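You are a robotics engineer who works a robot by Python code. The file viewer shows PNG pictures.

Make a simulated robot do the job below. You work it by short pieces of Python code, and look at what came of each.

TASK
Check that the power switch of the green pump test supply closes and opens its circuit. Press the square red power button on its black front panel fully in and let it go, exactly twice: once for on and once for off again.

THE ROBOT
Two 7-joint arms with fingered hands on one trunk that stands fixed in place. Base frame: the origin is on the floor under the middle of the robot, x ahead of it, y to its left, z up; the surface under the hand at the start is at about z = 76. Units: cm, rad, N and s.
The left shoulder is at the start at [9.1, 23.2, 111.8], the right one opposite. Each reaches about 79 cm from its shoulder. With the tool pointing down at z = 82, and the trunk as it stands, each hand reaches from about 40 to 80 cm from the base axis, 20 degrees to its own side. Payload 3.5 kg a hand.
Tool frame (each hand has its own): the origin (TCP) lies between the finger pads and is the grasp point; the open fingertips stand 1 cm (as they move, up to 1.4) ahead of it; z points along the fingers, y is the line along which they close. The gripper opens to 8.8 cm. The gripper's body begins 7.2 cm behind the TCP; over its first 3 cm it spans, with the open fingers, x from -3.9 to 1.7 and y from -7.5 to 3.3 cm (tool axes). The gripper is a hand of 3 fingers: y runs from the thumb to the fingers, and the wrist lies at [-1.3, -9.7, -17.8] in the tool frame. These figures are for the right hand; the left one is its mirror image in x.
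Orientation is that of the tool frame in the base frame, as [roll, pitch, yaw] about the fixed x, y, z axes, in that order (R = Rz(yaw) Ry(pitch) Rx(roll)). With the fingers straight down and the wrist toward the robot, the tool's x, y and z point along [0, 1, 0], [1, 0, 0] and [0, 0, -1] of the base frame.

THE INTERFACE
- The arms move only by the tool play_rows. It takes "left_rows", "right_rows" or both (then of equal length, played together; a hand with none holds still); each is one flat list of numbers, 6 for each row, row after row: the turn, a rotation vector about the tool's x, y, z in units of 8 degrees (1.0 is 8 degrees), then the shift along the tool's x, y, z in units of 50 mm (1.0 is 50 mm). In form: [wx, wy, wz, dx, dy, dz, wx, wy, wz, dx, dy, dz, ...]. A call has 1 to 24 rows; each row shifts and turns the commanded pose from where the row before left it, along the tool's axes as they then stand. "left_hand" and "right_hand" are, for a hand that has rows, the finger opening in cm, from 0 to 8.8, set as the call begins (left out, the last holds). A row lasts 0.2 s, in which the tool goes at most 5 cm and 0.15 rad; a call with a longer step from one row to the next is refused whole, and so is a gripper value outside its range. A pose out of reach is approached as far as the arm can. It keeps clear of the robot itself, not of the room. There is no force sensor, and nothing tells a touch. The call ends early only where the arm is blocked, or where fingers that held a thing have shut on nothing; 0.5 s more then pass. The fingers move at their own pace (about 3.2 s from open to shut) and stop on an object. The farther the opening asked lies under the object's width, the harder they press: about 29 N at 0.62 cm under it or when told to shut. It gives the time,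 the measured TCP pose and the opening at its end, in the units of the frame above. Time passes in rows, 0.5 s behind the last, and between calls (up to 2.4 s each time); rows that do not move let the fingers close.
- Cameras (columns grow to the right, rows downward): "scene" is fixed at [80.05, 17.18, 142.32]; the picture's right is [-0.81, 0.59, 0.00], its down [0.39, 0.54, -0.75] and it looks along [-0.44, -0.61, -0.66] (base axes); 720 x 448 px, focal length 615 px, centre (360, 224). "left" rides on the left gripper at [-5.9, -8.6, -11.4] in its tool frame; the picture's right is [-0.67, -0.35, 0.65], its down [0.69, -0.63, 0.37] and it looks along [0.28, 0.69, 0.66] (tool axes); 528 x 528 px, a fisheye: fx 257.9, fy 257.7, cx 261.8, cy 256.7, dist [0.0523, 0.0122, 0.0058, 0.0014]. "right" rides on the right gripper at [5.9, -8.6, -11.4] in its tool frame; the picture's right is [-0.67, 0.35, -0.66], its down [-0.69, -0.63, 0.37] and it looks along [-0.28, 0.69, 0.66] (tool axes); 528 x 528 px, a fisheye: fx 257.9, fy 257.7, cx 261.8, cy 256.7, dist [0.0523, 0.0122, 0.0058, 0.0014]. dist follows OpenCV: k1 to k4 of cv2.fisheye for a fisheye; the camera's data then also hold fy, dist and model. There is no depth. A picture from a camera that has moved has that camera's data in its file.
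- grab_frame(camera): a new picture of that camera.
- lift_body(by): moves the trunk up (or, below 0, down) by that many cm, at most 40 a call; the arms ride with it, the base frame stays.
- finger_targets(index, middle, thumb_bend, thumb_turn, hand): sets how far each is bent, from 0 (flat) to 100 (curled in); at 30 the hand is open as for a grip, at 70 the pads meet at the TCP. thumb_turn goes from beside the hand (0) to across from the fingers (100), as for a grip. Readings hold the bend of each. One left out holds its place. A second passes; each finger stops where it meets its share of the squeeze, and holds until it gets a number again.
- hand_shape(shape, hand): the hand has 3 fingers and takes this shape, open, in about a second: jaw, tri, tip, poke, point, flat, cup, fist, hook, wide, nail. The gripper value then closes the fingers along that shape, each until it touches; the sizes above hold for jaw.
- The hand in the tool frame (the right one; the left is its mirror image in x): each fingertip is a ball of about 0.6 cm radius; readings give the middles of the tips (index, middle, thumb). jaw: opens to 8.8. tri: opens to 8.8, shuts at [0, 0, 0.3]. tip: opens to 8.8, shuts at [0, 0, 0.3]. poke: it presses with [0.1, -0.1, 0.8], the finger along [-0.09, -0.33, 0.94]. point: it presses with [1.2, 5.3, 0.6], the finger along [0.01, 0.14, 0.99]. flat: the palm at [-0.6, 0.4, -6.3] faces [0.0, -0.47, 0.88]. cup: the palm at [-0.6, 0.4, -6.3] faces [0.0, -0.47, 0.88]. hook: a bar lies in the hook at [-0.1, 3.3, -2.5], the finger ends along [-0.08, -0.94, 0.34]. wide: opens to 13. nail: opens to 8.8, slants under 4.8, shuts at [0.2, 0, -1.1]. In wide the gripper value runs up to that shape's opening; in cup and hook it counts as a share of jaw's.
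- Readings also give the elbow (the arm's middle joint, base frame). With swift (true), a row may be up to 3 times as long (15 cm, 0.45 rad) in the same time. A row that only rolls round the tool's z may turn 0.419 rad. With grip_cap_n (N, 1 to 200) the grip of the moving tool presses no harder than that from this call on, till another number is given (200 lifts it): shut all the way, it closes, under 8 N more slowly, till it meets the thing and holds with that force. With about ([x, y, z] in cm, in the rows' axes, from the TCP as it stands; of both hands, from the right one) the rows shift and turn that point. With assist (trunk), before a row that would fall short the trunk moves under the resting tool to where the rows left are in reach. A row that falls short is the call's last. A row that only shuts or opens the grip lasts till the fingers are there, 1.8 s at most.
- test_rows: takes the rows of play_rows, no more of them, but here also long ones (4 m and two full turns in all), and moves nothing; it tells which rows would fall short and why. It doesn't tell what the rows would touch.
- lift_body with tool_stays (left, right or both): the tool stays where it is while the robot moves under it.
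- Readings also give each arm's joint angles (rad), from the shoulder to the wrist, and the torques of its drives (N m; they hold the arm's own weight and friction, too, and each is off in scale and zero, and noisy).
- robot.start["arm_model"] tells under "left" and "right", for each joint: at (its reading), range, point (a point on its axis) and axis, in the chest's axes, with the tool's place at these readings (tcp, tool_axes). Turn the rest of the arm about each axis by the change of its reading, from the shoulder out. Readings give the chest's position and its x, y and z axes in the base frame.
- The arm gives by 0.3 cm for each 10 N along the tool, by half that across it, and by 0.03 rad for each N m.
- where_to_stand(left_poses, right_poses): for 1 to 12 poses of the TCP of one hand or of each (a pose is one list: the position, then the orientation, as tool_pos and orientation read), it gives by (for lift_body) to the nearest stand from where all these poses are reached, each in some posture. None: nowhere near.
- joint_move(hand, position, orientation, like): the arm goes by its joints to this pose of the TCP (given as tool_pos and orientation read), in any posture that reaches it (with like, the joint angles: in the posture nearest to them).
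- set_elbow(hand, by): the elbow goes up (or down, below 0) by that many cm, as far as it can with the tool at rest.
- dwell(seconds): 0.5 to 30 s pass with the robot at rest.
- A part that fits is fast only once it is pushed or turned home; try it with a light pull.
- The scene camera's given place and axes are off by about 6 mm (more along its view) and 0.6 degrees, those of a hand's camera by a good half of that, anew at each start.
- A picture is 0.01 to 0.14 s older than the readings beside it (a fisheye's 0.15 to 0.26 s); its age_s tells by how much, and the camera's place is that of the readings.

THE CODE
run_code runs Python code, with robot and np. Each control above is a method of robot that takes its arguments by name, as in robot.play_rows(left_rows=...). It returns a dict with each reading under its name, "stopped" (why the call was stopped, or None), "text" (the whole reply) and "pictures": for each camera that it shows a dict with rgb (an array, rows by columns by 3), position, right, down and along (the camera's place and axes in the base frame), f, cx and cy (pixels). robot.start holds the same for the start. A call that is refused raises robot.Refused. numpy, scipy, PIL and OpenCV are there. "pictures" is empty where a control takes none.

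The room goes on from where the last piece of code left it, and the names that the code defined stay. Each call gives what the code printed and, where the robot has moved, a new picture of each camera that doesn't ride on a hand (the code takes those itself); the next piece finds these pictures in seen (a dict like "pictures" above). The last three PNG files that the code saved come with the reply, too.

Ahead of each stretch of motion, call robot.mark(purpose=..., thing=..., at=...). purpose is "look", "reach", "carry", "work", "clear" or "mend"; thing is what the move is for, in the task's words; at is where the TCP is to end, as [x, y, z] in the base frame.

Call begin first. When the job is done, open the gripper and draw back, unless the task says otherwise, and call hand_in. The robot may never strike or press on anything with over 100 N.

Request:
begin()

```text
The code runs in /workdir/runs/start0.
clock: 0.0
left_tool_pos: [55.99, -0.72, 103.3]
left_orientation: [-3.14, -0.001, 1.57]
left_opening: 8.78
left_shape: jaw
left_bend: [30.0, 30.0, 30.0, 97.0]
left_fingertips: [[-0.46, 4.89, 0.18], [0.95, 5.05, 0.27], [0.09, -5.03, 0.12]]
left_joint angles: [2.035, 0.707, -1.424, 1.646, 1.778, -1.67, 1.936]
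left_joint torques: [13.17, 4.97, 6.09, -1.89, -0.39, -0.09, 0.06]
left_elbow: [37.48, 28.37, 121.71]
right_tool_pos: [36.79, -45.32, 96.3]
right_orientation: [-3.14, 0.001, 1.572]
right_opening: 8.76
right_shape: jaw
right_bend: [30.0, 30.0, 30.0, 97.0]
right_fingertips: [[0.47, 4.91, 0.17], [-0.96, 5.02, 0.24], [0.04, -5.09, 0.1]]
right_joint angles: [-0.654, 1.379, 0.993, 2.231, 1.789, -1.335, 0.766]
right_joint torques: [1.23, 5.89, 4.36, -0.05, -0.3, 0.29, 0.08]
right_elbow: [-0.67, -53.42, 109.45]
trunk travel left (down, up): [-18.1, 27.3]
chest position: [3.3, -0.15, 110.23]
chest axes: [[0.98, 0.0001, -0.1991], [0.0002, 1.0, 0.0016], [0.1991, -0.0016, 0.98]]
at 0 s; pictures: scene
```

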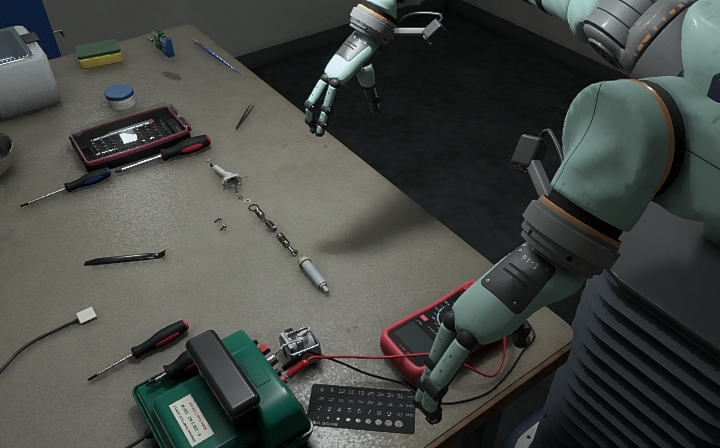

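```python
from PIL import Image
print(robot.start.keys())
P={}
for c in ['scene','left','right']:
    r=robot.grab_frame(camera=c)
    p=r['pictures'][c]; P[c]=p
    print(c,{k:v for k,v in p.items() if k!='rgb'})
    im=Image.fromarray(p['rgb']); im.resize((im.width*2,im.height*2),Image.LANCZOS).save(f'{c}.png')
print(robot.start['arm_model'])
```

```text
dict_keys(['stopped', 'text', 'clock', 'left_tool_pos', 'left_orientation', 'left_opening', 'left_shape', 'left_bend', 'left_fingertips', 'left_joint angles', 'left_joint torques', 'left_elbow', 'right_tool_pos', 'right_orientation', 'right_opening', 'right_shape', 'right_bend', 'right_fingertips', 'right_joint angles', 'right_joint torques', 'right_elbow', 'trunk travel left (down, up)', 'chest position', 'chest axes', 'pictures', 'arm_model'])
scene {'position': array([ 80.05,  17.18, 142.32]), 'right': array([-0.8103,  0.586 ,  0.    ]), 'down': array([ 0.3884,  0.5371, -0.7488]), 'along': array([-0.4388, -0.6067, -0.6628]), 'f': 615.4, 'cx': 360.0, 'cy': 224.0, 'age_s': 0.087}
left {'position': array([ 47.69,  -6.46, 114.58]), 'right': array([-0.35  , -0.6701, -0.6546]), 'down': array([-0.6301,  0.6856, -0.3647]), 'along': array([ 0.6932,  0.2848, -0.6622]), 'f': 257.9, 'cx': 261.8, 'cy': 256.7, 'fy': 257.7, 'dist': array([0.0523, 0.0122, 0.0058, 0.0014]), 'model': 'fisheye', 'age_s': 0.186}
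right {'position': array([ 28.26, -39.35, 107.57]), 'right': array([ 0.3495, -0.6686,  0.6563]), 'down': array([-0.6296, -0.6864, -0.364 ]), 'along': array([ 0.6938, -0.286 , -0.6609]), 'f': 257.9, 'cx': 261.8, 'cy': 256.7, 'fy': 257.7, 'dist': array([0.0523, 0.0122, 0.0058, 0.0014]), 'model': 'fisheye', 'age_s': 0.203}
{'left': {'at': [2.03488, 0.70773, -1.42367, 1.64567, 1.77762, -1.67011, 1.93574], 'range': [[-1.15192, 2.96706], [-0.40143, 2.56563], [-2.56563, 2.56563], [0.03491, 2.51327], [-2.86234, 2.86234], [-2.86234, 2.86234], [-3.00197, 3.00197]], 'point': [[3.68, 17.48, 0.05], [5.45, 23.37, 2.8], [12.85, 25.7, 7.42], [30.95, 28.37, 18.28], [35.41, 19.98, 19.66], [39.74, 1.03, 19.43], [43.86, 1.03, 15.79]], 'axis': [[0.0005, -0.9558, -0.294], [-0.4501, -0.2628, 0.8535], [-0.8196, -0.2579, -0.5116], [0.4972, 0.1236, -0.8588], [-0.2226, 0.9748, 0.0114], [-0.9105, 0.3084, -0.2756], [-0.7493, 0.0014, 0.6622]], 'slides': [False, False, False, False, False, False, False], 'tcp': [52.79, -0.27, 3.95], 'tool_axes': [[-0.0001, 1.0, -0.0023], [0.9798, 0.0006, 0.1999], [0.1999, -0.0022, -0.9798]]}, 'right': {'at': [-0.65467, 1.37951, 0.99239, 2.23053, 1.78966, -1.33448, 0.7655], 'range': [[-1.15192, 2.96706], [-0.40143, 2.56563], [-2.56563, 2.56563], [0.03491, 2.51327], [-2.86234, 2.86234], [-2.86234, 2.86234], [-3.00197, 3.00197]], 'point': [[3.66, -17.13, 0.1], [2.45, -23.74, 0.5], [-0.15, -32.35, -0.37], [-3.65, -53.31, -1.35], [5.24, -52.86, 2.22], [22.21, -46.15, 8.91], [26.33, -46.16, 5.27]], 'axis': [[-0.0011, -0.9549, 0.297], [-0.7949, 0.1811, 0.5791], [-0.2872, -0.953, -0.0962], [-0.3734, 0.0189, 0.9275], [0.873, 0.3453, 0.3445], [0.772, -0.624, 0.1209], [0.7496, -0.0023, -0.6618]], 'slides': [False, False, False, False, False, False, False], 'tcp': [35.26, -44.94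, -6.57], 'tool_axes': [[0.0, 1.0, -0.0034], [0.9797, 0.0007, 0.2004], [0.2004, -0.0034, -0.9797]]}}
at 0 s; pictures: scene.png, left.png, right.png
```

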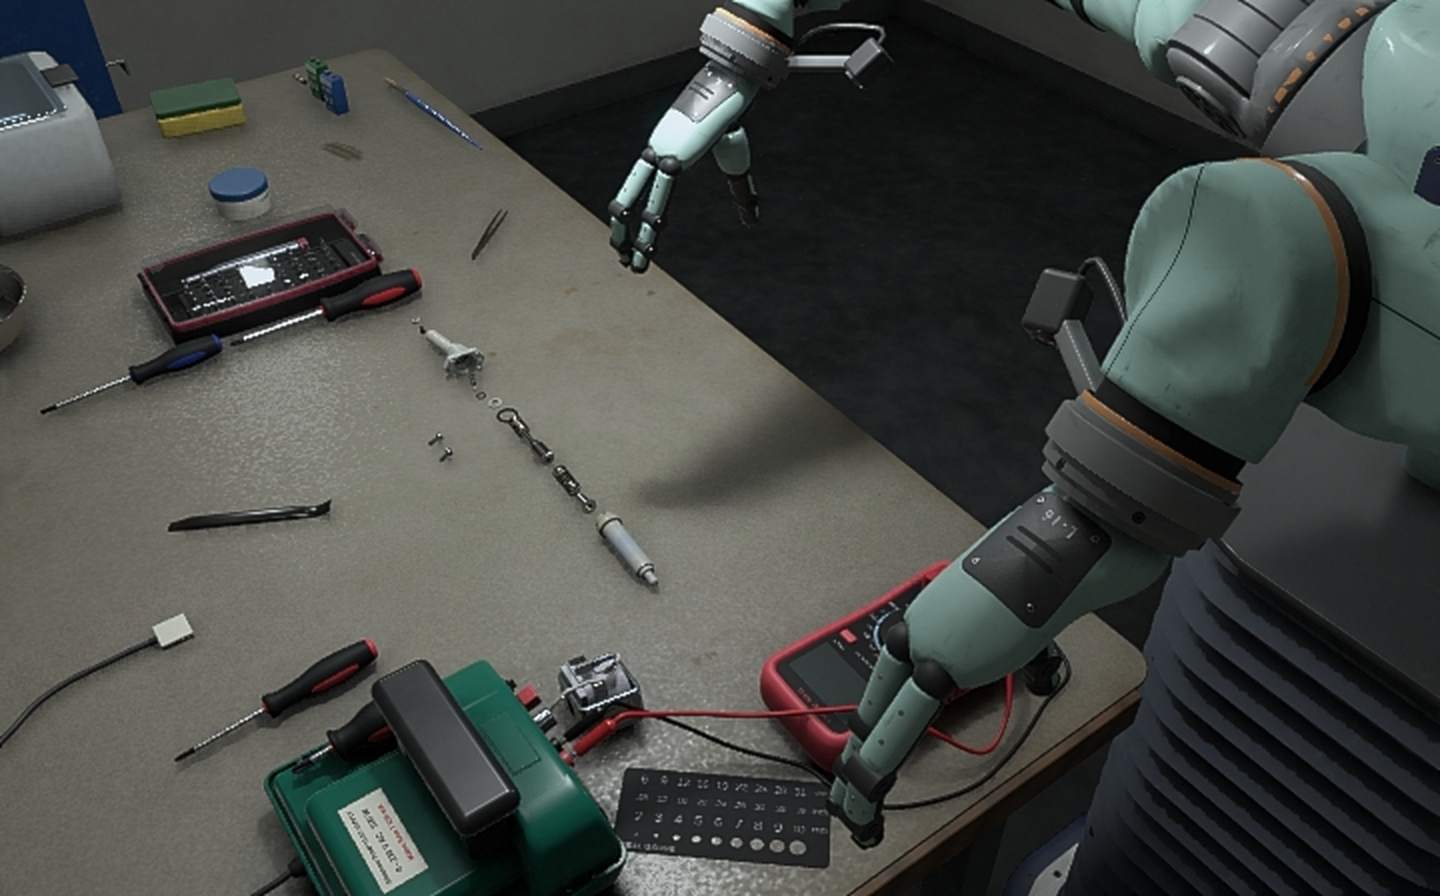

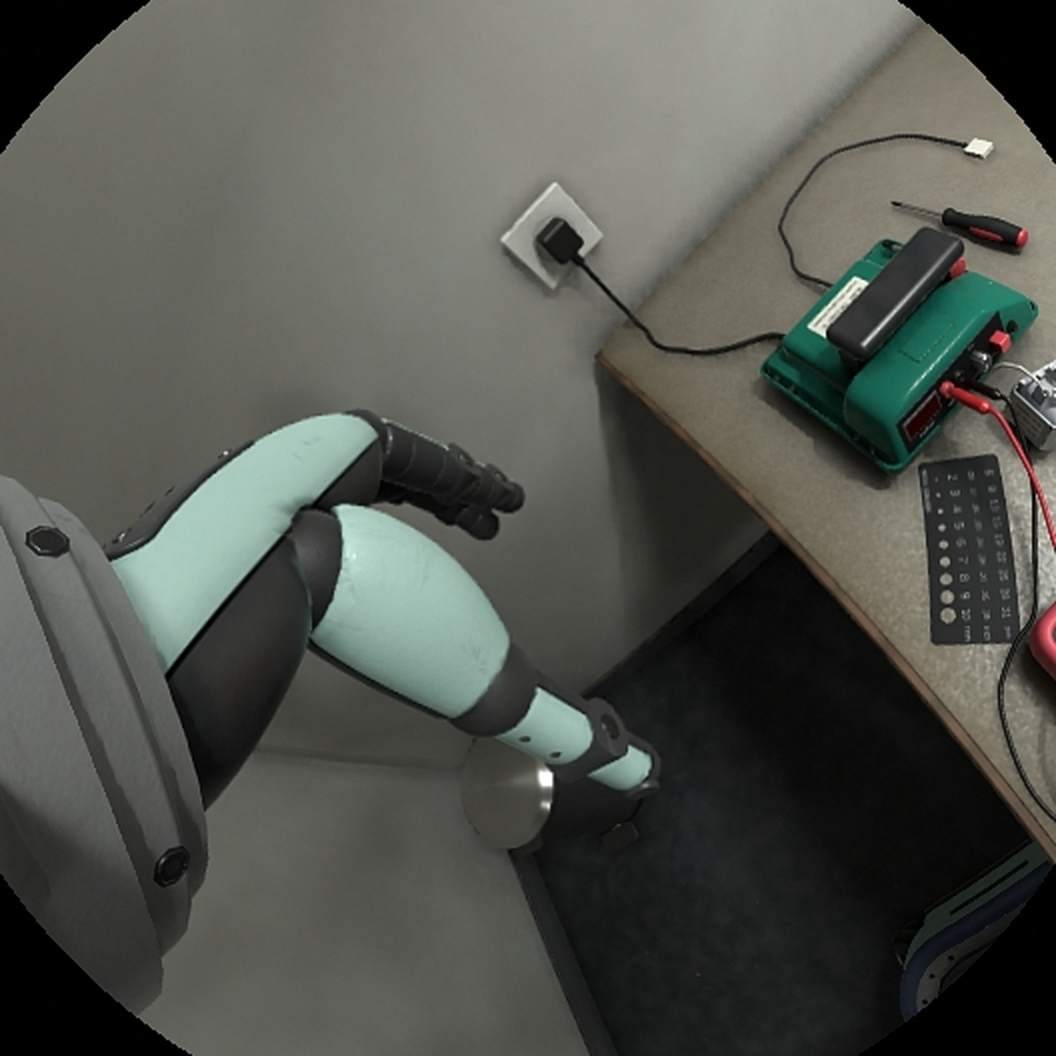

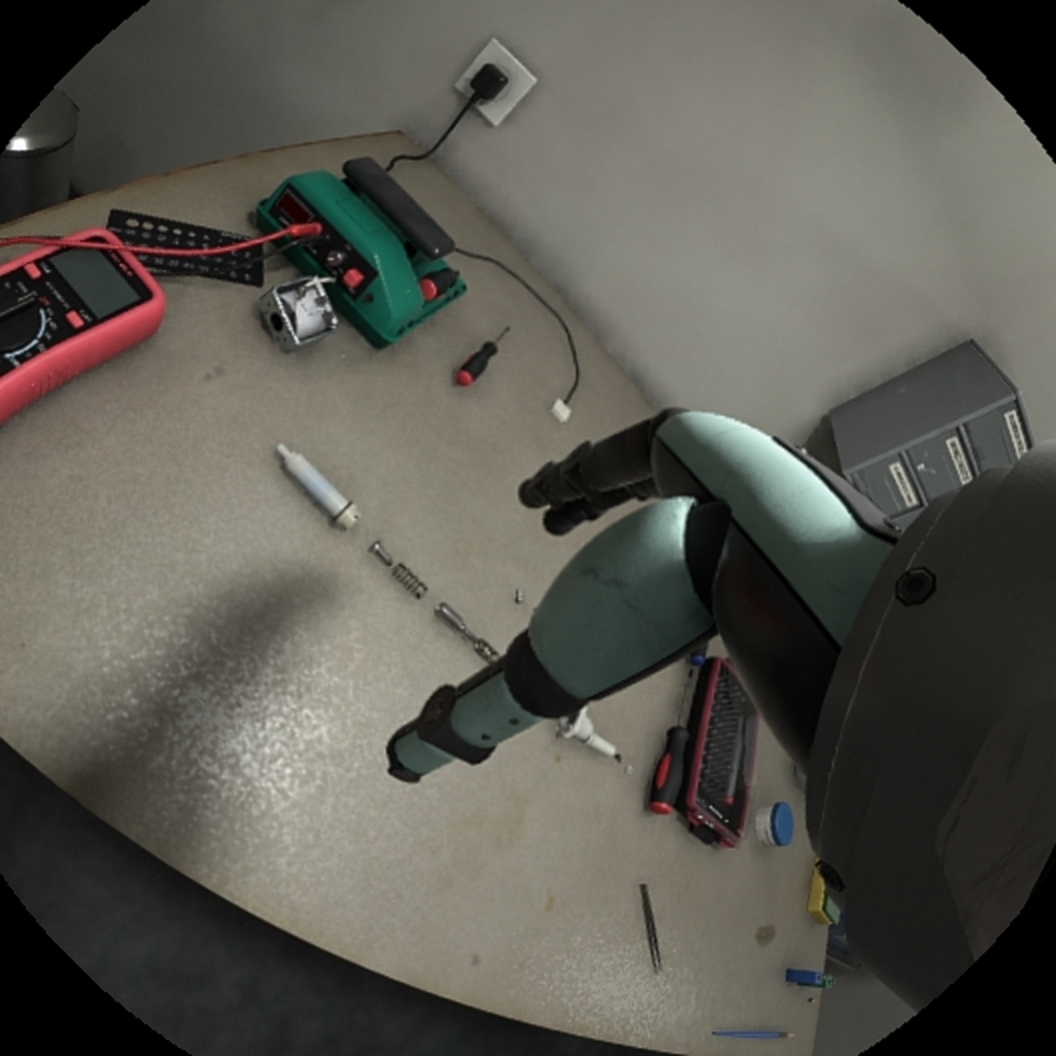

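```python
import cv2
from scipy.spatial.transform import Rotation as Rot
def avg(c,n=6):
    a=[robot.grab_frame(camera=c)['pictures'][c] for _ in range(n)]
    p=dict(a[-1]); p['rgb']=np.mean([x['rgb'].astype(float) for x in a],0).astype(np.uint8); return p
def crop(p,x0,y0,x1,y1,name,s=8,gamma=0.75,grid=10):
    a=(255*(p['rgb']/255.)**gamma).astype(np.uint8)
    im=cv2.resize(a[y0:y1,x0:x1],None,fx=s,fy=s,interpolation=cv2.INTER_CUBIC)
    im=np.ascontiguousarray(im)
    for x in range((x0//grid+1)*grid,x1,grid):
        X=int((x-x0+.5)*s); cv2.line(im,(X,0),(X,8),(255,255,0),1); cv2.putText(im,str(x),(X-12,20),0,0.35,(255,255,0))
    for y in range((y0//grid+1)*grid,y1,grid):
        Y=int((y-y0+.5)*s); cv2.line(im,(0,Y),(8,Y),(255,255,0),1); cv2.putText(im,str(y),(10,Y+4),0,0.35,(255,255,0))
    Image.fromarray(im).save(name)
def ray(p,u,v):
    if 'dist' in p:
        xd=(u-p['cx'])/p['f']; yd=(v-p['cy'])/p['fy']; td=np.hypot(xd,yd); t=td; k=p['dist']
        for _ in range(30): t=td/(1+k[0]*t**2+k[1]*t**4+k[2]*t**6+k[3]*t**8)
        d=np.array([np.sin(t)*xd/td,np.sin(t)*yd/td,np.cos(t)])
    else:
        d=np.array([(u-p['cx'])/p['f'],(v-p['cy'])/p['f'],1]); d/=np.linalg.norm(d)
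    return np.array(p['position']), d[0]*p['right']+d[1]*p['down']+d[2]*p['along']
def proj(p,X):
    d=np.array(X,float)-p['position']; x,y,z=d@p['right'],d@p['down'],d@p['along']
    if 'dist' in p:
        r=np.hypot(x,y); t=np.arctan2(r,z); k=p['dist']; td=t*(1+k[0]*t**2+k[1]*t**4+k[2]*t**6+k[3]*t**8)
        return np.array([p['cx']+p['f']*td*x/r,p['cy']+p['fy']*td*y/r])
    return np.array([p['cx']+p['f']*x/z,p['cy']+p['f']*y/z])
def tri(rs):
    A=np.zeros((3,3));b=np.zeros(3)
    for o,d in rs:
        d=d/np.linalg.norm(d); M=np.eye(3)-np.outer(d,d);A+=M;b+=M@o
    X=np.linalg.solve(A,b)
    return X,[round(float(np.linalg.norm(np.cross(X-o,d))),2) for o,d in rs]
def onz(p,u,v,z):
    o,d=ray(p,u,v); return o+d*(z-o[2])/d[2]
for c in P: P[c]=avg(c,4)
crop(P['scene'],220,305,340,405,'scene.png')
crop(P['left'],420,130,528,245,'left.png')
crop(P['right'],115,70,240,185,'right.png')
```

```text
at 0 s; pictures: scene.png, left.png, right.png
```

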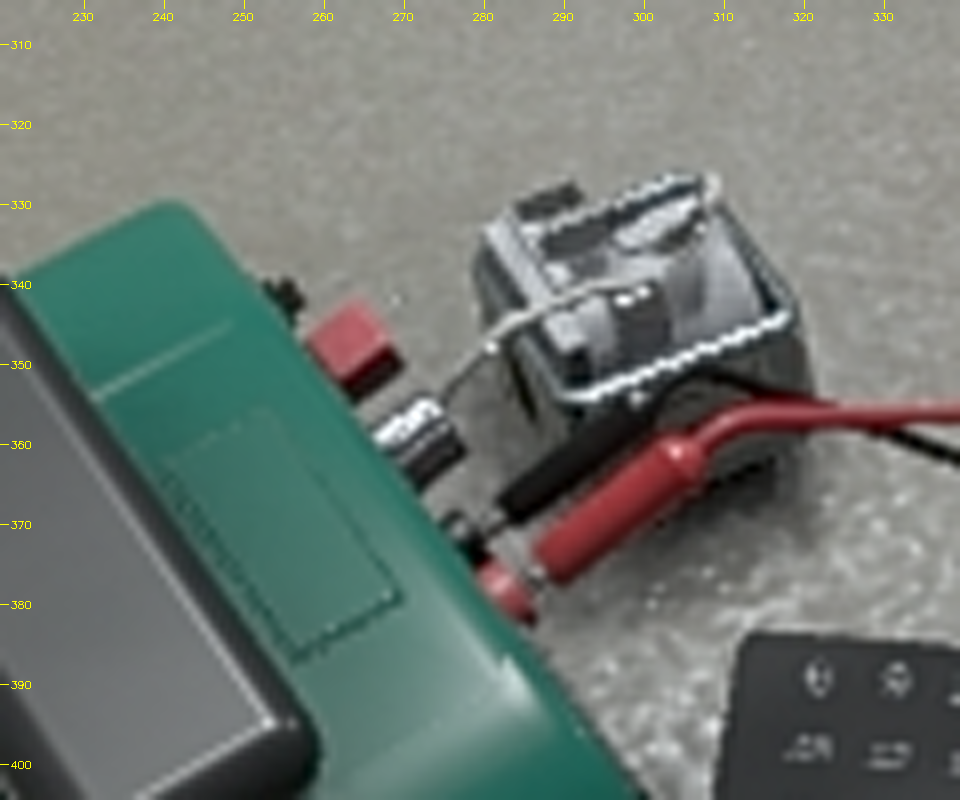

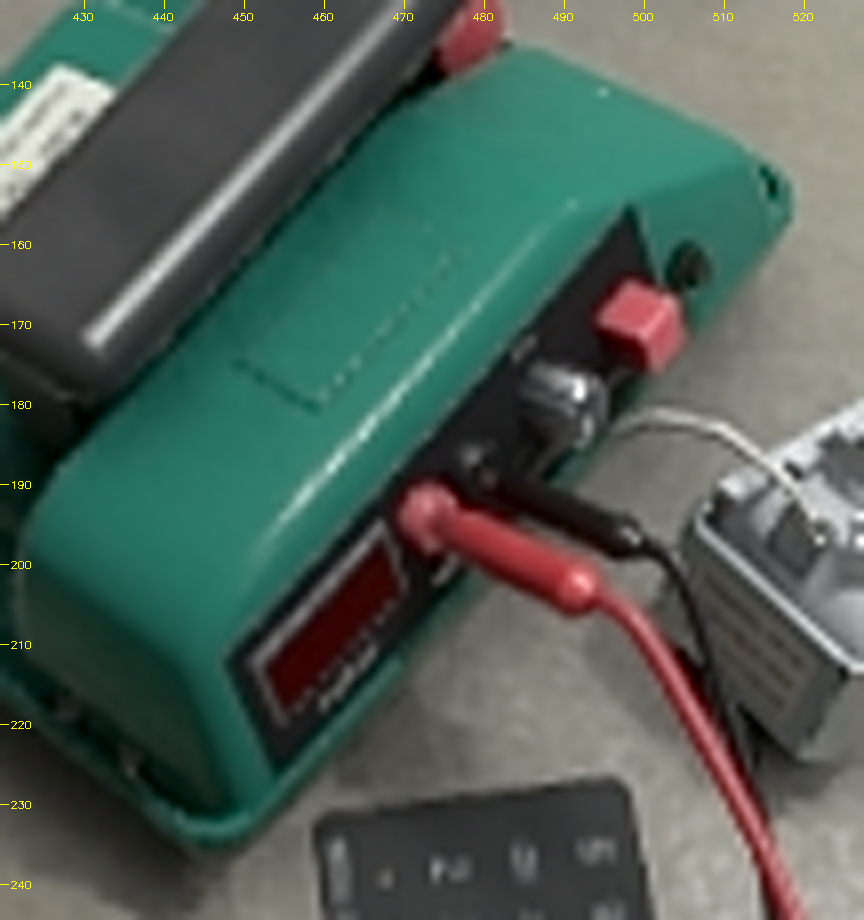

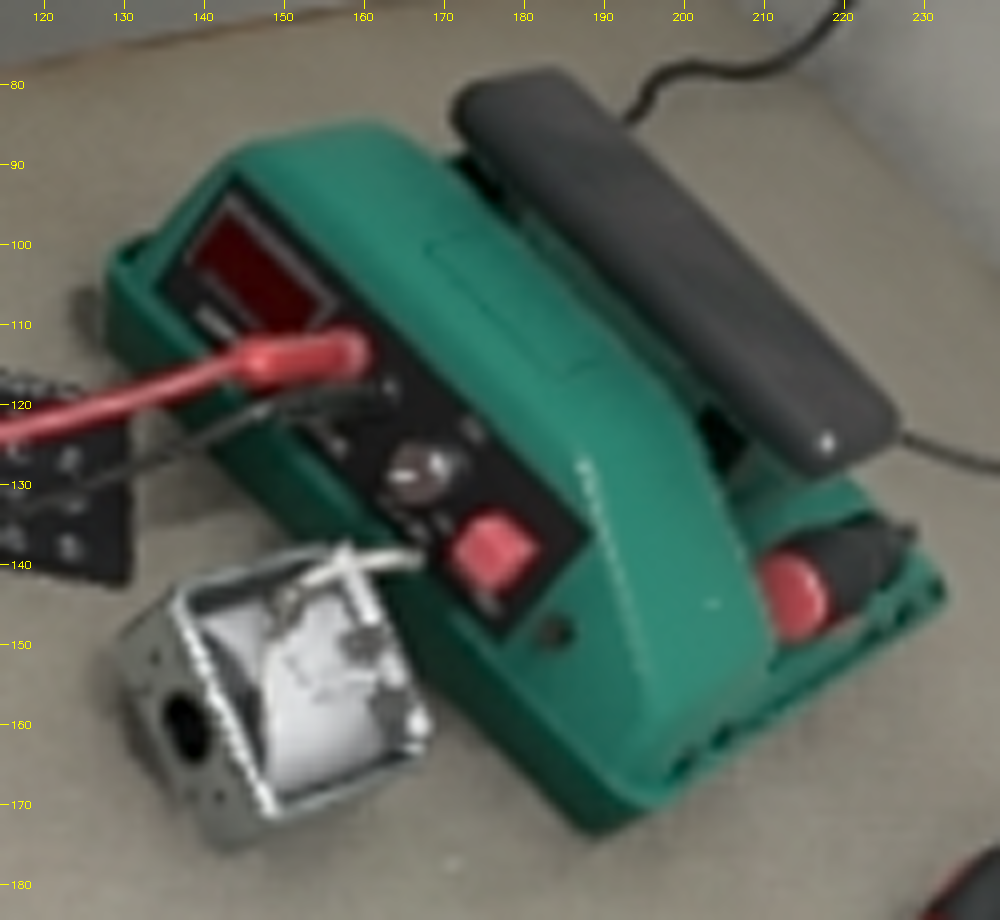

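```python
crop(P['scene'],248,332,290,372,'scene.png',s=20,grid=5)
crop(P['left'],478,150,518,190,'left.png',s=20,grid=5)
crop(P['right'],156,116,196,156,'right.png',s=20,grid=5)
S,L,R=P['scene'],P['left'],P['right']
def T(name,s=None,l=None,r=None):
    rs=[ray(p,*q) for p,q in ((S,s),(L,l),(R,r)) if q is not None]
    X,e=tri(rs); print(name,X.round(2),e); return X
pTR=T('panel TR',l=(498.5,155),r=(188.3,136.3))
pTL=T('panel TL',l=(447.5,212),r=(144,90.5))
pBL=T('panel BL',l=(454,227),r=(134,105.5))
T('red plug end',s=(305,362),l=(492,203),r=(146.5,114.3))
T('fuse',s=(256,341.5),l=(505.8,162.7),r=(183.6,148.8))
T('knob',s=(276,358),l=(492.3,181.5),r=(166.3,129))
T('coil corner',s=(290.5,354),l=(507,194),r=(157.5,138))
```

```text
panel TR [ 62.16 -29.38  82.49] [0.31, 0.31]
panel TL [ 62.29 -18.29  82.39] [0.19, 0.19]
panel BL [ 61.49 -18.29  79.28] [0.13, 0.13]
red plug end [ 59.23 -22.68  81.62] [0.53, 0.66, 0.3]
fuse [ 62.04 -30.12  79.88] [0.52, 0.7, 0.29]
knob [ 61.47 -25.92  80.61] [0.52, 0.69, 0.3]
coil corner [ 59.34 -26.18  79.55] [0.59, 0.69, 0.25]
at 0 s; pictures: scene.png, left.png, right.png
```

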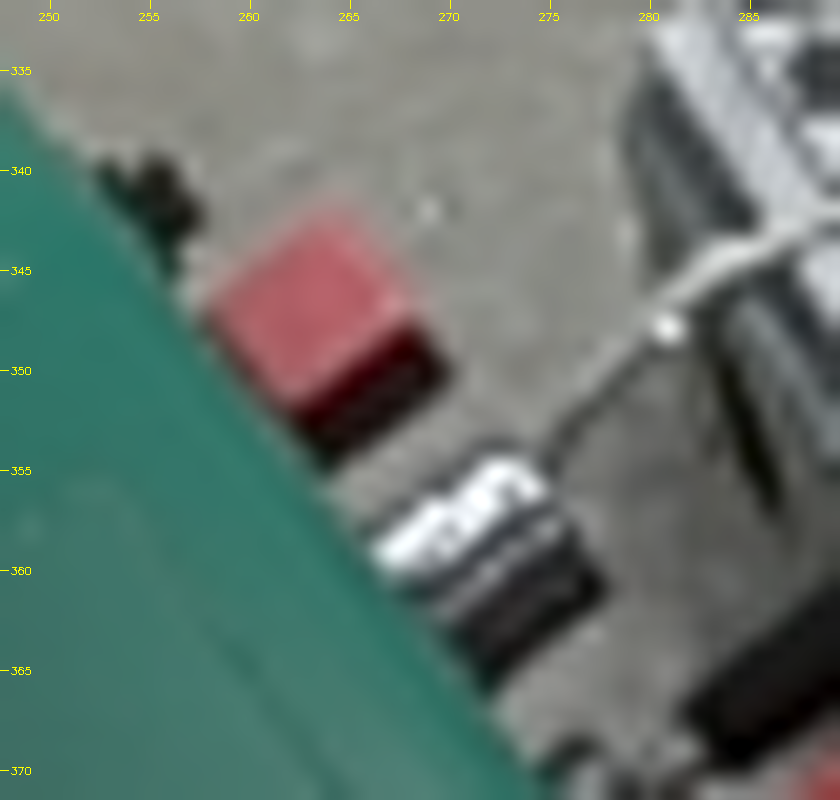

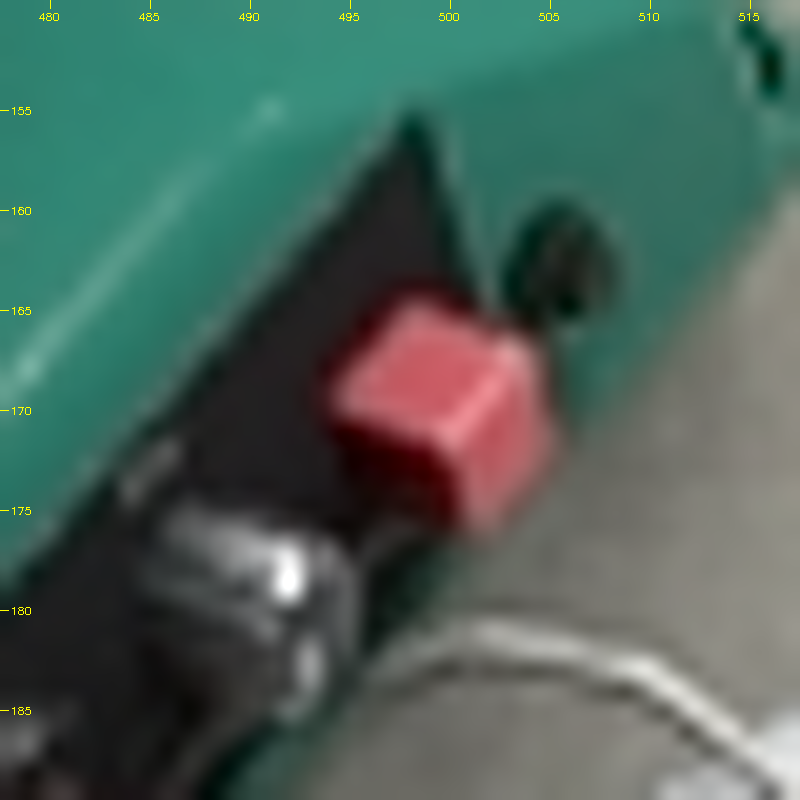

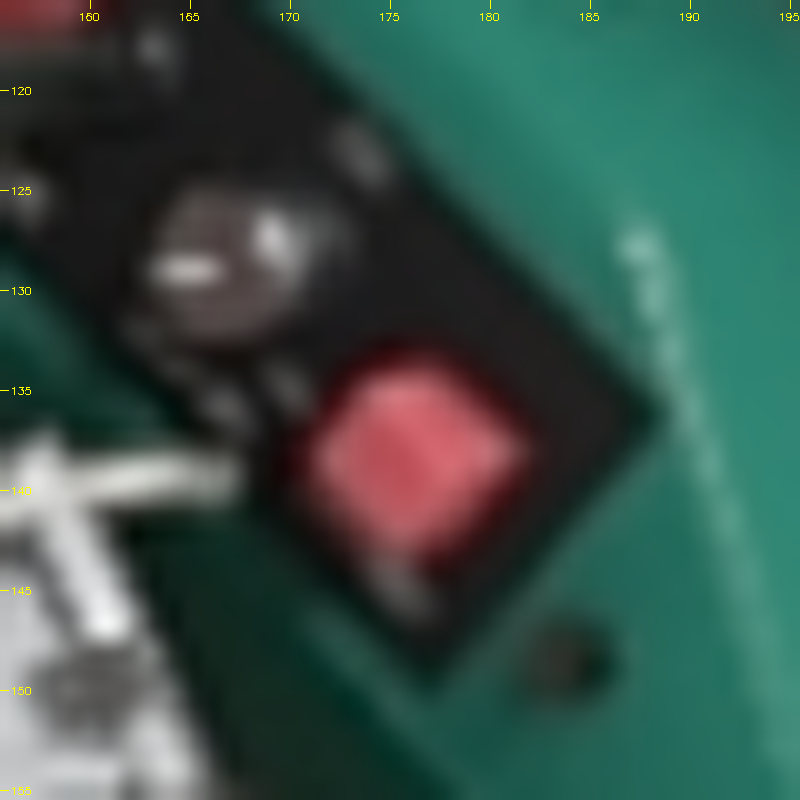

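```python
crop(P['scene'],60,280,460,448,'scene.png',s=4,grid=20)
crop(P['left'],260,50,528,340,'left.png',s=4,grid=20)
crop(P['right'],0,10,310,230,'right.png',s=4,grid=20)
```

```text
at 0 s; pictures: scene.png, left.png, right.png
```

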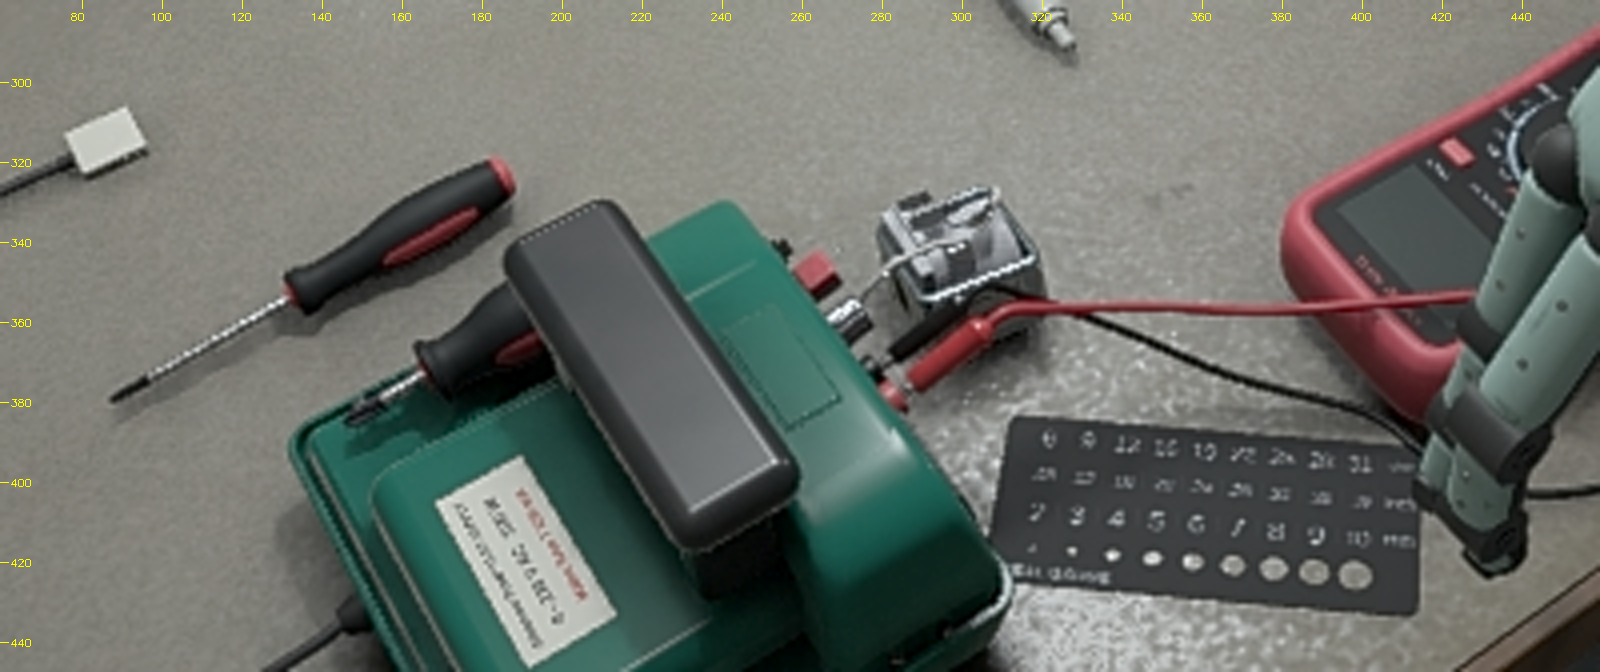

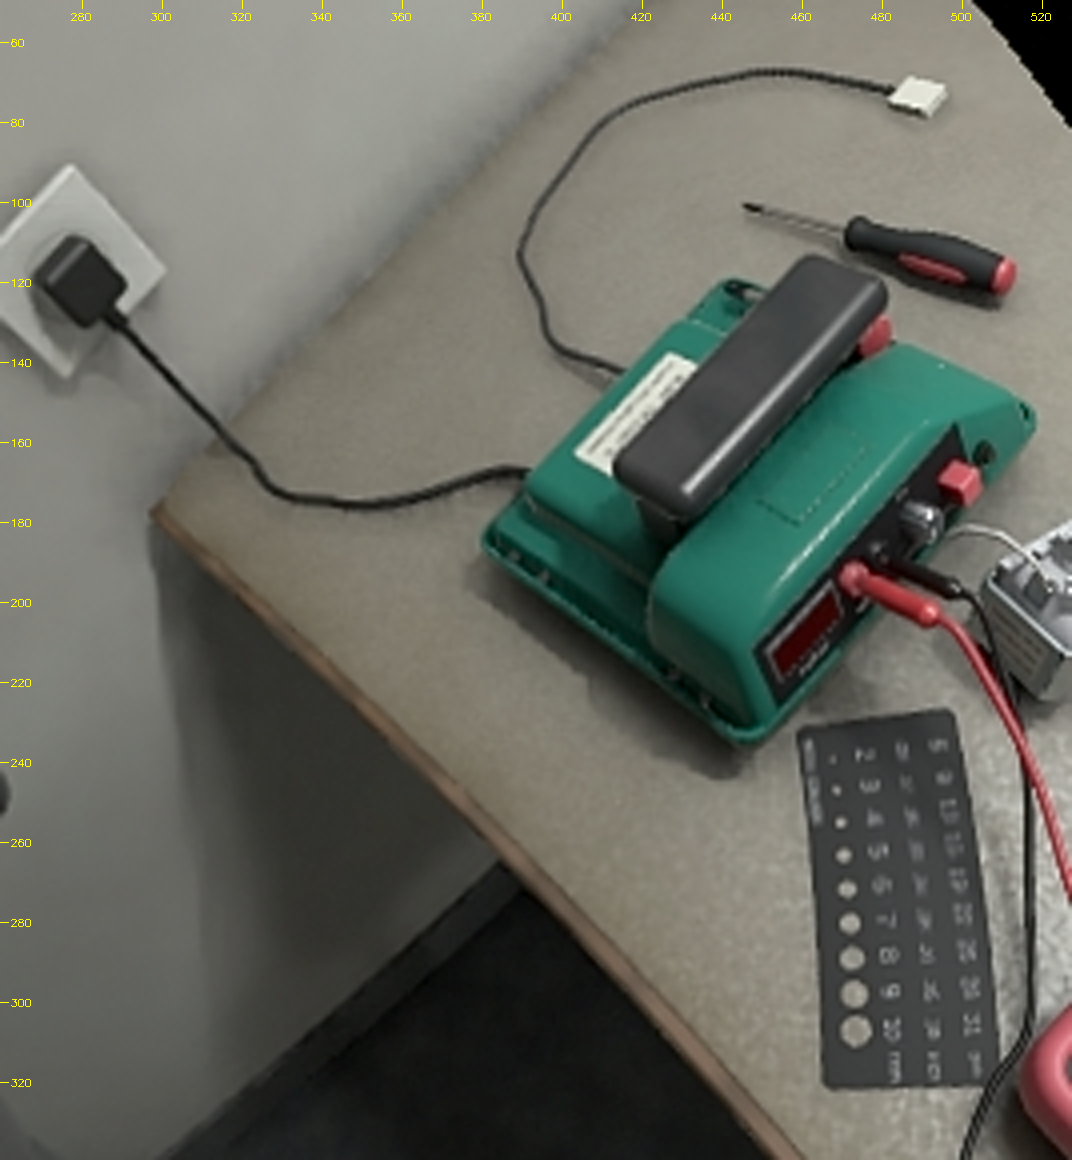

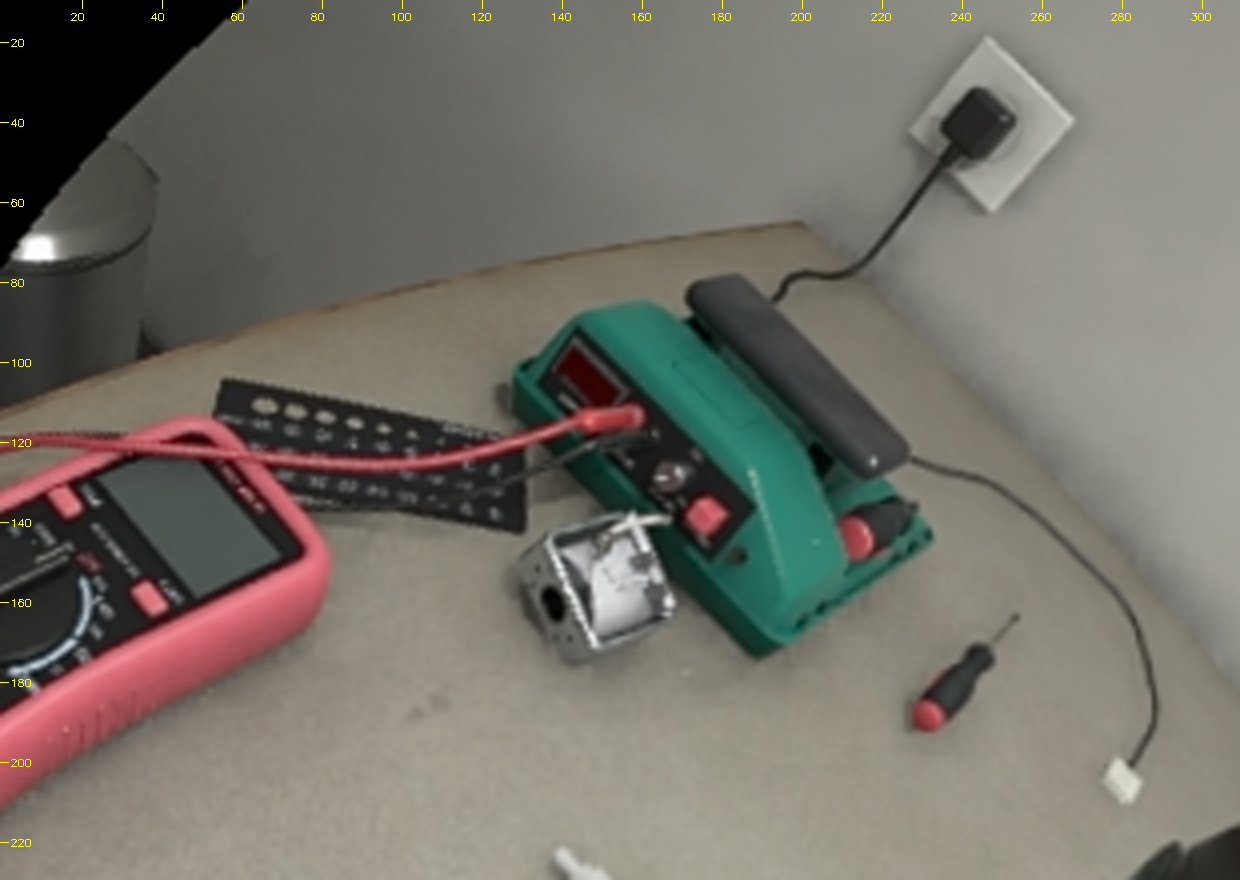

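```python
from scipy.optimize import least_squares
def cs(x,y): return (60+x/4-.5,280+y/4-.5)
def cl(x,y): return (260+x/4-.5,50+y/4-.5)
def cr(x,y): return (x/4-.5,10+y/4-.5)
obs={
'hole10':dict(S=cs(1355,575),L=cl(855.5,1031),R=cr(265,405.5)),
'hole9':dict(S=cs(1314,572),L=cl(854,994),R=cr(295,411)),
'hole7':dict(S=cs(1233,565),L=cl(849.5,923),R=cr(355,423)),
'cardc':dict(S=cs(1010,415),L=cl(952,707),R=cr(526,535)),
'cardd':dict(S=cs(1418,616),L=cl(824,1090),R=cr(221,378)),
'conn':dict(S=cs(106,141),L=cl(918,96),R=cr(1122,780)),
'sdtip':dict(S=cs(110,400),L=cl(743,206),R=cr(1019,614)),
'tblc':dict(L=cl(152,510),R=cr(802,222)),
'sock1':dict(L=cl(71,164),R=cr(1075,120)),
'sock2':dict(L=cl(166,270),R=cr(992,213)),
'sock3':dict(L=cl(66,379),R=cr(907,131)),
'mmbtn':dict(S=cs(1457,152),R=cr(150,598)),
'mmdisp':dict(S=cs(1335,207),R=cr(201,597)),
'tube':dict(S=cs(1070,46),R=cr(561,854)),
'plug':dict(S=(305,362),L=(492,203),R=(146.5,114.3)),
'fuse':dict(S=(256,341.5),L=(505.8,162.7),R=(183.6,148.8)),
'knob':dict(S=(275.5,357.5),L=(492.3,181.5),R=(166.3,129)),
'coilA':dict(S=(290.5,354),L=(507,194),R=(157.5,138)),
'coilB':dict(S=(318,344),L=(526.5,213),R=(137,144.5)),
'coilC':dict(S=(308,327),R=(148.3,170.3)),
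'coilD':dict(S=(280.5,335),R=(167,161)),
'hatch':dict(S=(269.7,379.5),L=(459,180.8),R=(167.6,100.3)),
'bFTR':dict(S=(264.3,341.5),L=(504,166.3),R=(179,139.3)),
'bFTL':dict(S=(268.5,347.2),L=(500,171.7),R=(174.3,134.3)),
'bFBL':dict(S=(270.2,350.2),L=(501.5,176.5),R=(170.5,138.7)),
'bFBR':dict(L=(505.7,171.3),R=(175.5,143.7)),
'bBTR':dict(S=(257.7,346.7),L=(498.5,164.2),R=(182,138)),
'bBTL':dict(S=(261.8,352.3),L=(494,169.7),R=(177,133.3)),
'pTR':dict(L=(498.3,155),R=(188.8,136.3)),
'pTL':dict(L=(447.5,212),R=(144,90.5)),
'pBL':dict(L=(454,227),R=(134,105.5)),
}
def adj(p,x):
    q=dict(p); B=np.array([p['right'],p['down'],p['along']]).T
    q['position']=p['position']+B@x[:3]; B2=B@Rot.from_rotvec(x[3:6]).as_matrix()
    q['right'],q['down'],q['along']=B2.T; return q
views={'S':(S,0),'L':(L,1),'R':(R,2)}
onT=['hole10','hole9','hole7','cardc','cardd','tblc']
def bundle(extra=None):
    names=list(obs)
    X0=[tri([ray(views[k][0],*uv) for k,uv in obs[n].items()])[0] for n in names]
    sig=np.array([.4,.4,.7,.007,.007,.007]+[.22,.22,.35,.004,.004,.004]*2)
    def f(x):
        cams={k:adj(p,x[6*i:6*i+6]) for k,(p,i) in views.items()}
        X=x[18:].reshape(-1,3); r=list(x[:18]/sig)
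        for n,Xi in zip(names,X):
            for k,uv in obs[n].items(): r+=list((proj(cams[k],Xi)-uv)/0.5)
            if n in onT: r.append((Xi[2]-76.05)/0.5)
        if extra: r+=extra(cams)
        return np.array(r)
    s=least_squares(f,np.r_[np.zeros(18),np.ravel(X0)],loss='soft_l1')
    return s.x[:18].reshape(3,6),dict(zip(names,s.x[18:].reshape(-1,3))),s
C,X,s=bundle()
np.set_printoptions(suppress=True,precision=3)
print(C, s.cost, len(s.fun))
for n in X: print(n,X[n].round(2))
for c,h in ((L,'left'),(R,'right')):
    Rm=Rot.from_euler('xyz',robot.start[h+'_orientation']).as_matrix()
    for t in robot.start[h+'_fingertips']:
        w=np.array(robot.start[h+'_tool_pos'])+Rm@t
        print(h,proj(c,w)*2,proj(adj(c,C[1 if h=='left' else 2]),w)*2,proj(S,w)*2,proj(adj(S,C[0]),w)*2)
```

```text
[[-0.014 -0.343  0.1    0.004  0.003  0.   ]
 [ 0.004  0.211  0.555 -0.001 -0.001  0.002]
 [ 0.133  0.006  0.042  0.     0.001 -0.001]] 49.36664561850109 184
hole10 [ 52.79 -12.32  76.1 ]
hole9 [ 53.71 -13.12  76.1 ]
hole7 [ 55.54 -14.73  76.09]
cardc [ 58.11 -23.07  76.11]
cardd [ 52.1  -10.21  76.07]
conn [ 77.63 -50.74  76.43]
sdtip [ 80.9  -39.84  76.64]
tblc [98.39 -7.89 75.94]
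sock1 [ 99.14 -17.99  94.2 ]
sock2 [ 99.36 -18.07  85.87]
sock3 [98.98 -9.84 85.92]
mmbtn [ 41.94 -20.76  79.85]
mmdisp [ 44.1  -20.81  78.51]
tube [ 48.16 -34.58  76.75]
plug [ 59.07 -22.61  81.88]
fuse [ 61.85 -30.02  80.14]
knob [ 61.3  -25.87  80.9 ]
coilA [ 59.15 -26.06  79.79]
coilB [ 55.49 -25.45  79.56]
coilC [ 54.57 -29.46  78.36]
coilD [ 58.34 -30.    78.87]
hatch [ 63.99 -22.15  83.06]
bFTR [ 61.31 -28.61  81.23]
bFTL [ 61.29 -27.52  81.25]
bFBL [ 61.05 -27.58  80.35]
bFBR [ 61.06 -28.67  80.29]
bBTR [ 62.26 -28.59  81.02]
bBTL [ 62.25 -27.48  81.01]
pTR [ 62.69 -29.26  82.  ]
pTL [ 62.68 -18.03  82.  ]
pBL [ 61.87 -18.02  78.85]
left [505.376 498.977] [505.334 492.136] [848.993 773.672] [845.563 789.489]
left [480.156 523.979] [479.411 518.153] [870.667 804.413] [867.326 820.539]
left [623.26  765.922] [628.944 768.423] [1046.631  657.836] [1043.396  672.286]
right [547.522 498.816] [543.11  498.805] [643.753 251.031] [639.671 261.379]
right [572.538 524.588] [568.281 524.667] [631.224 243.371] [627.131 253.664]
right [429.489 762.093] [422.857 762.522] [755.313 203.683] [751.278 213.866]
at 0 s; pictures: none, as the robot has not moved
```

```python
robot.mark(purpose="reach",thing="square red power button",at=[58.0,-28.1,82.5])
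r=robot.hand_shape(shape='poke',hand='right')
print(r['text'])
P1={c:avg(c,4) for c in ['scene','right']}
crop(P1['scene'],290,0,460,150,'scene.png',s=6)
crop(P1['right'],150,150,528,450,'right.png',s=3,grid=20)
```

```text
clock: 1.6
left_tool_pos: [55.94, -0.72, 103.35]
left_orientation: [-3.138, -0.001, 1.57]
left_opening: 8.78
left_shape: jaw
left_bend: [30.0, 30.0, 30.0, 97.0]
left_fingertips: [[-0.46, 4.89, 0.18], [0.95, 5.05, 0.27], [0.09, -5.03, 0.12]]
left_joint angles: [2.037, 0.707, -1.424, 1.646, 1.78, -1.672, 1.936]
left_joint torques: [13.1, 4.71, 5.9, -2.11, -0.43, -0.07, 0.07]
left_elbow: [37.41, 28.29, 121.88]
right_tool_pos: [36.78, -45.34, 96.32]
right_orientation: [-3.14, -0.001, 1.572]
right_opening: 0.01
right_shape: poke
right_bend: [65.0, 91.0, 100.0, 92.0]
right_fingertips: [[0.12, 0.7, 0.38], [-0.67, -0.25, -3.72], [0.95, 0.18, -3.11]]
right_joint angles: [-0.654, 1.379, 0.993, 2.229, 1.792, -1.335, 0.764]
right_joint torques: [1.2, 5.92, 4.28, -0.08, -0.3, 0.2, 0.07]
right_elbow: [-0.67, -53.42, 109.45]
trunk travel left (down, up): [-18.1, 27.3]
chest position: [3.3, -0.15, 110.23]
chest axes: [[0.98, 0.0003, -0.199], [0.0, 1.0, 0.0016], [0.199, -0.0016, 0.98]]
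at 2 s; pictures: scene, scene.png, right.png
```

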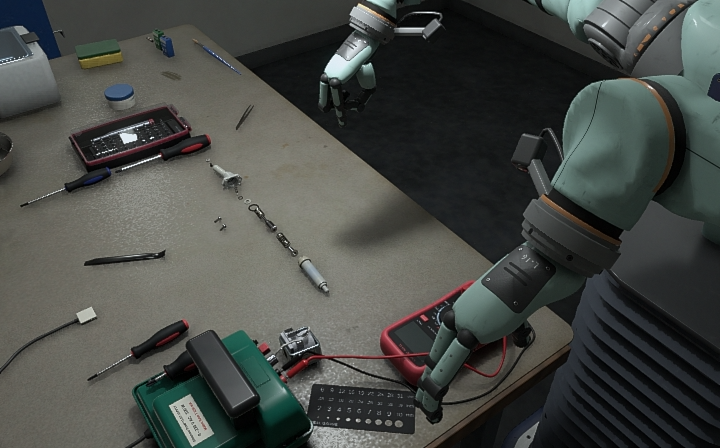

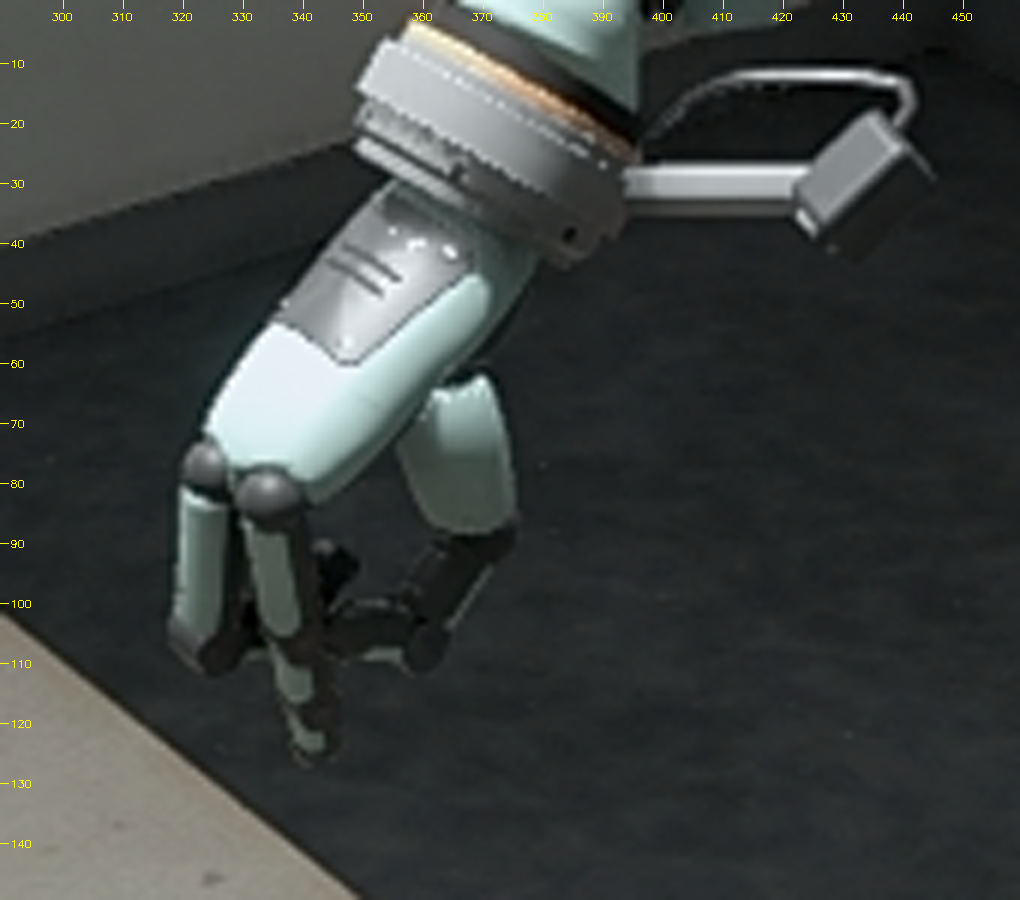

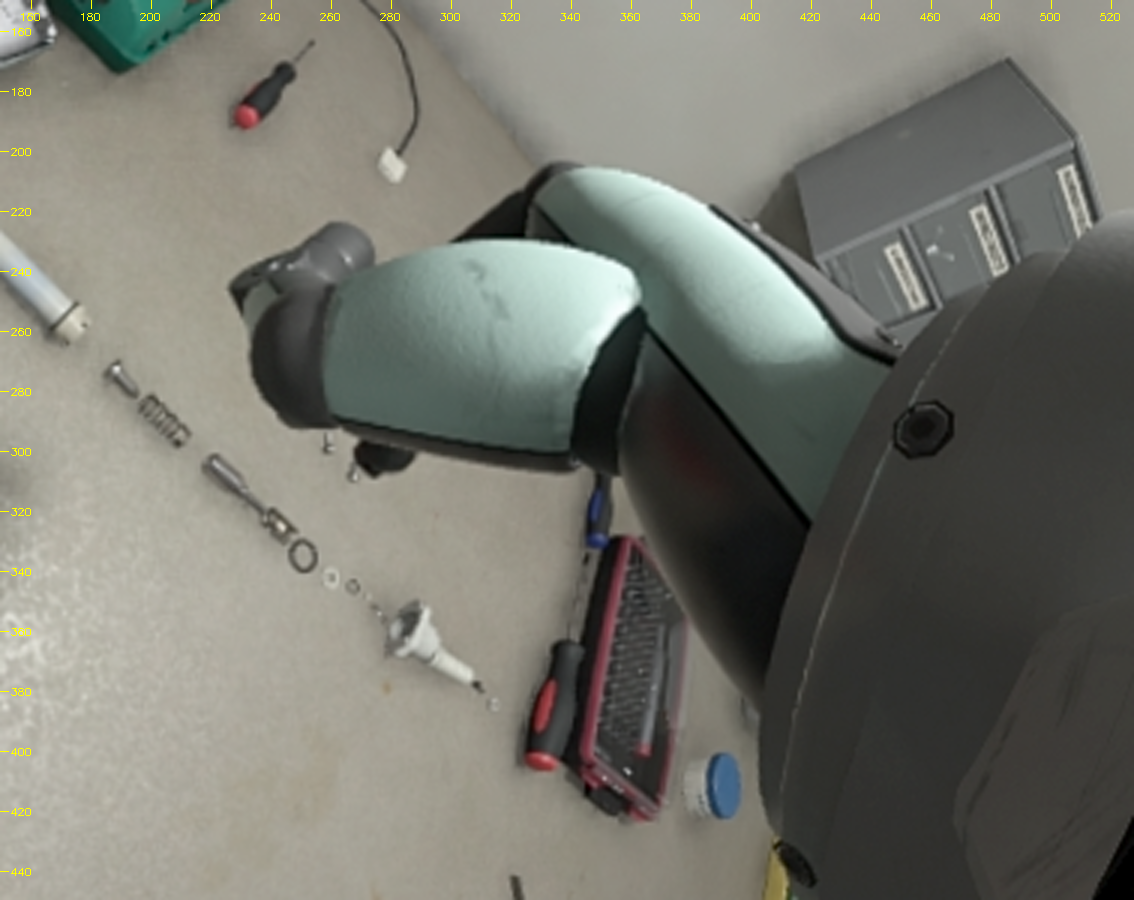

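```python
r=robot.grab_frame(camera='scene'); print(r.keys()); print(r['text'])
P1={c:avg(c,4) for c in ['scene','right']}
crop(P1['scene'],305,55,390,135,'scene.png',s=11,gamma=.6,grid=5)
crop(P1['right'],215,195,375,325,'right.png',s=6,grid=10,gamma=.6)
crop(P['scene'],295,65,390,145,'scene0.png',s=10,gamma=.6,grid=5)
```

```text
dict_keys(['stopped', 'text', 'taken', 'pictures'])
taken
at 2 s; pictures: scene.png, right.png, scene0.png
```

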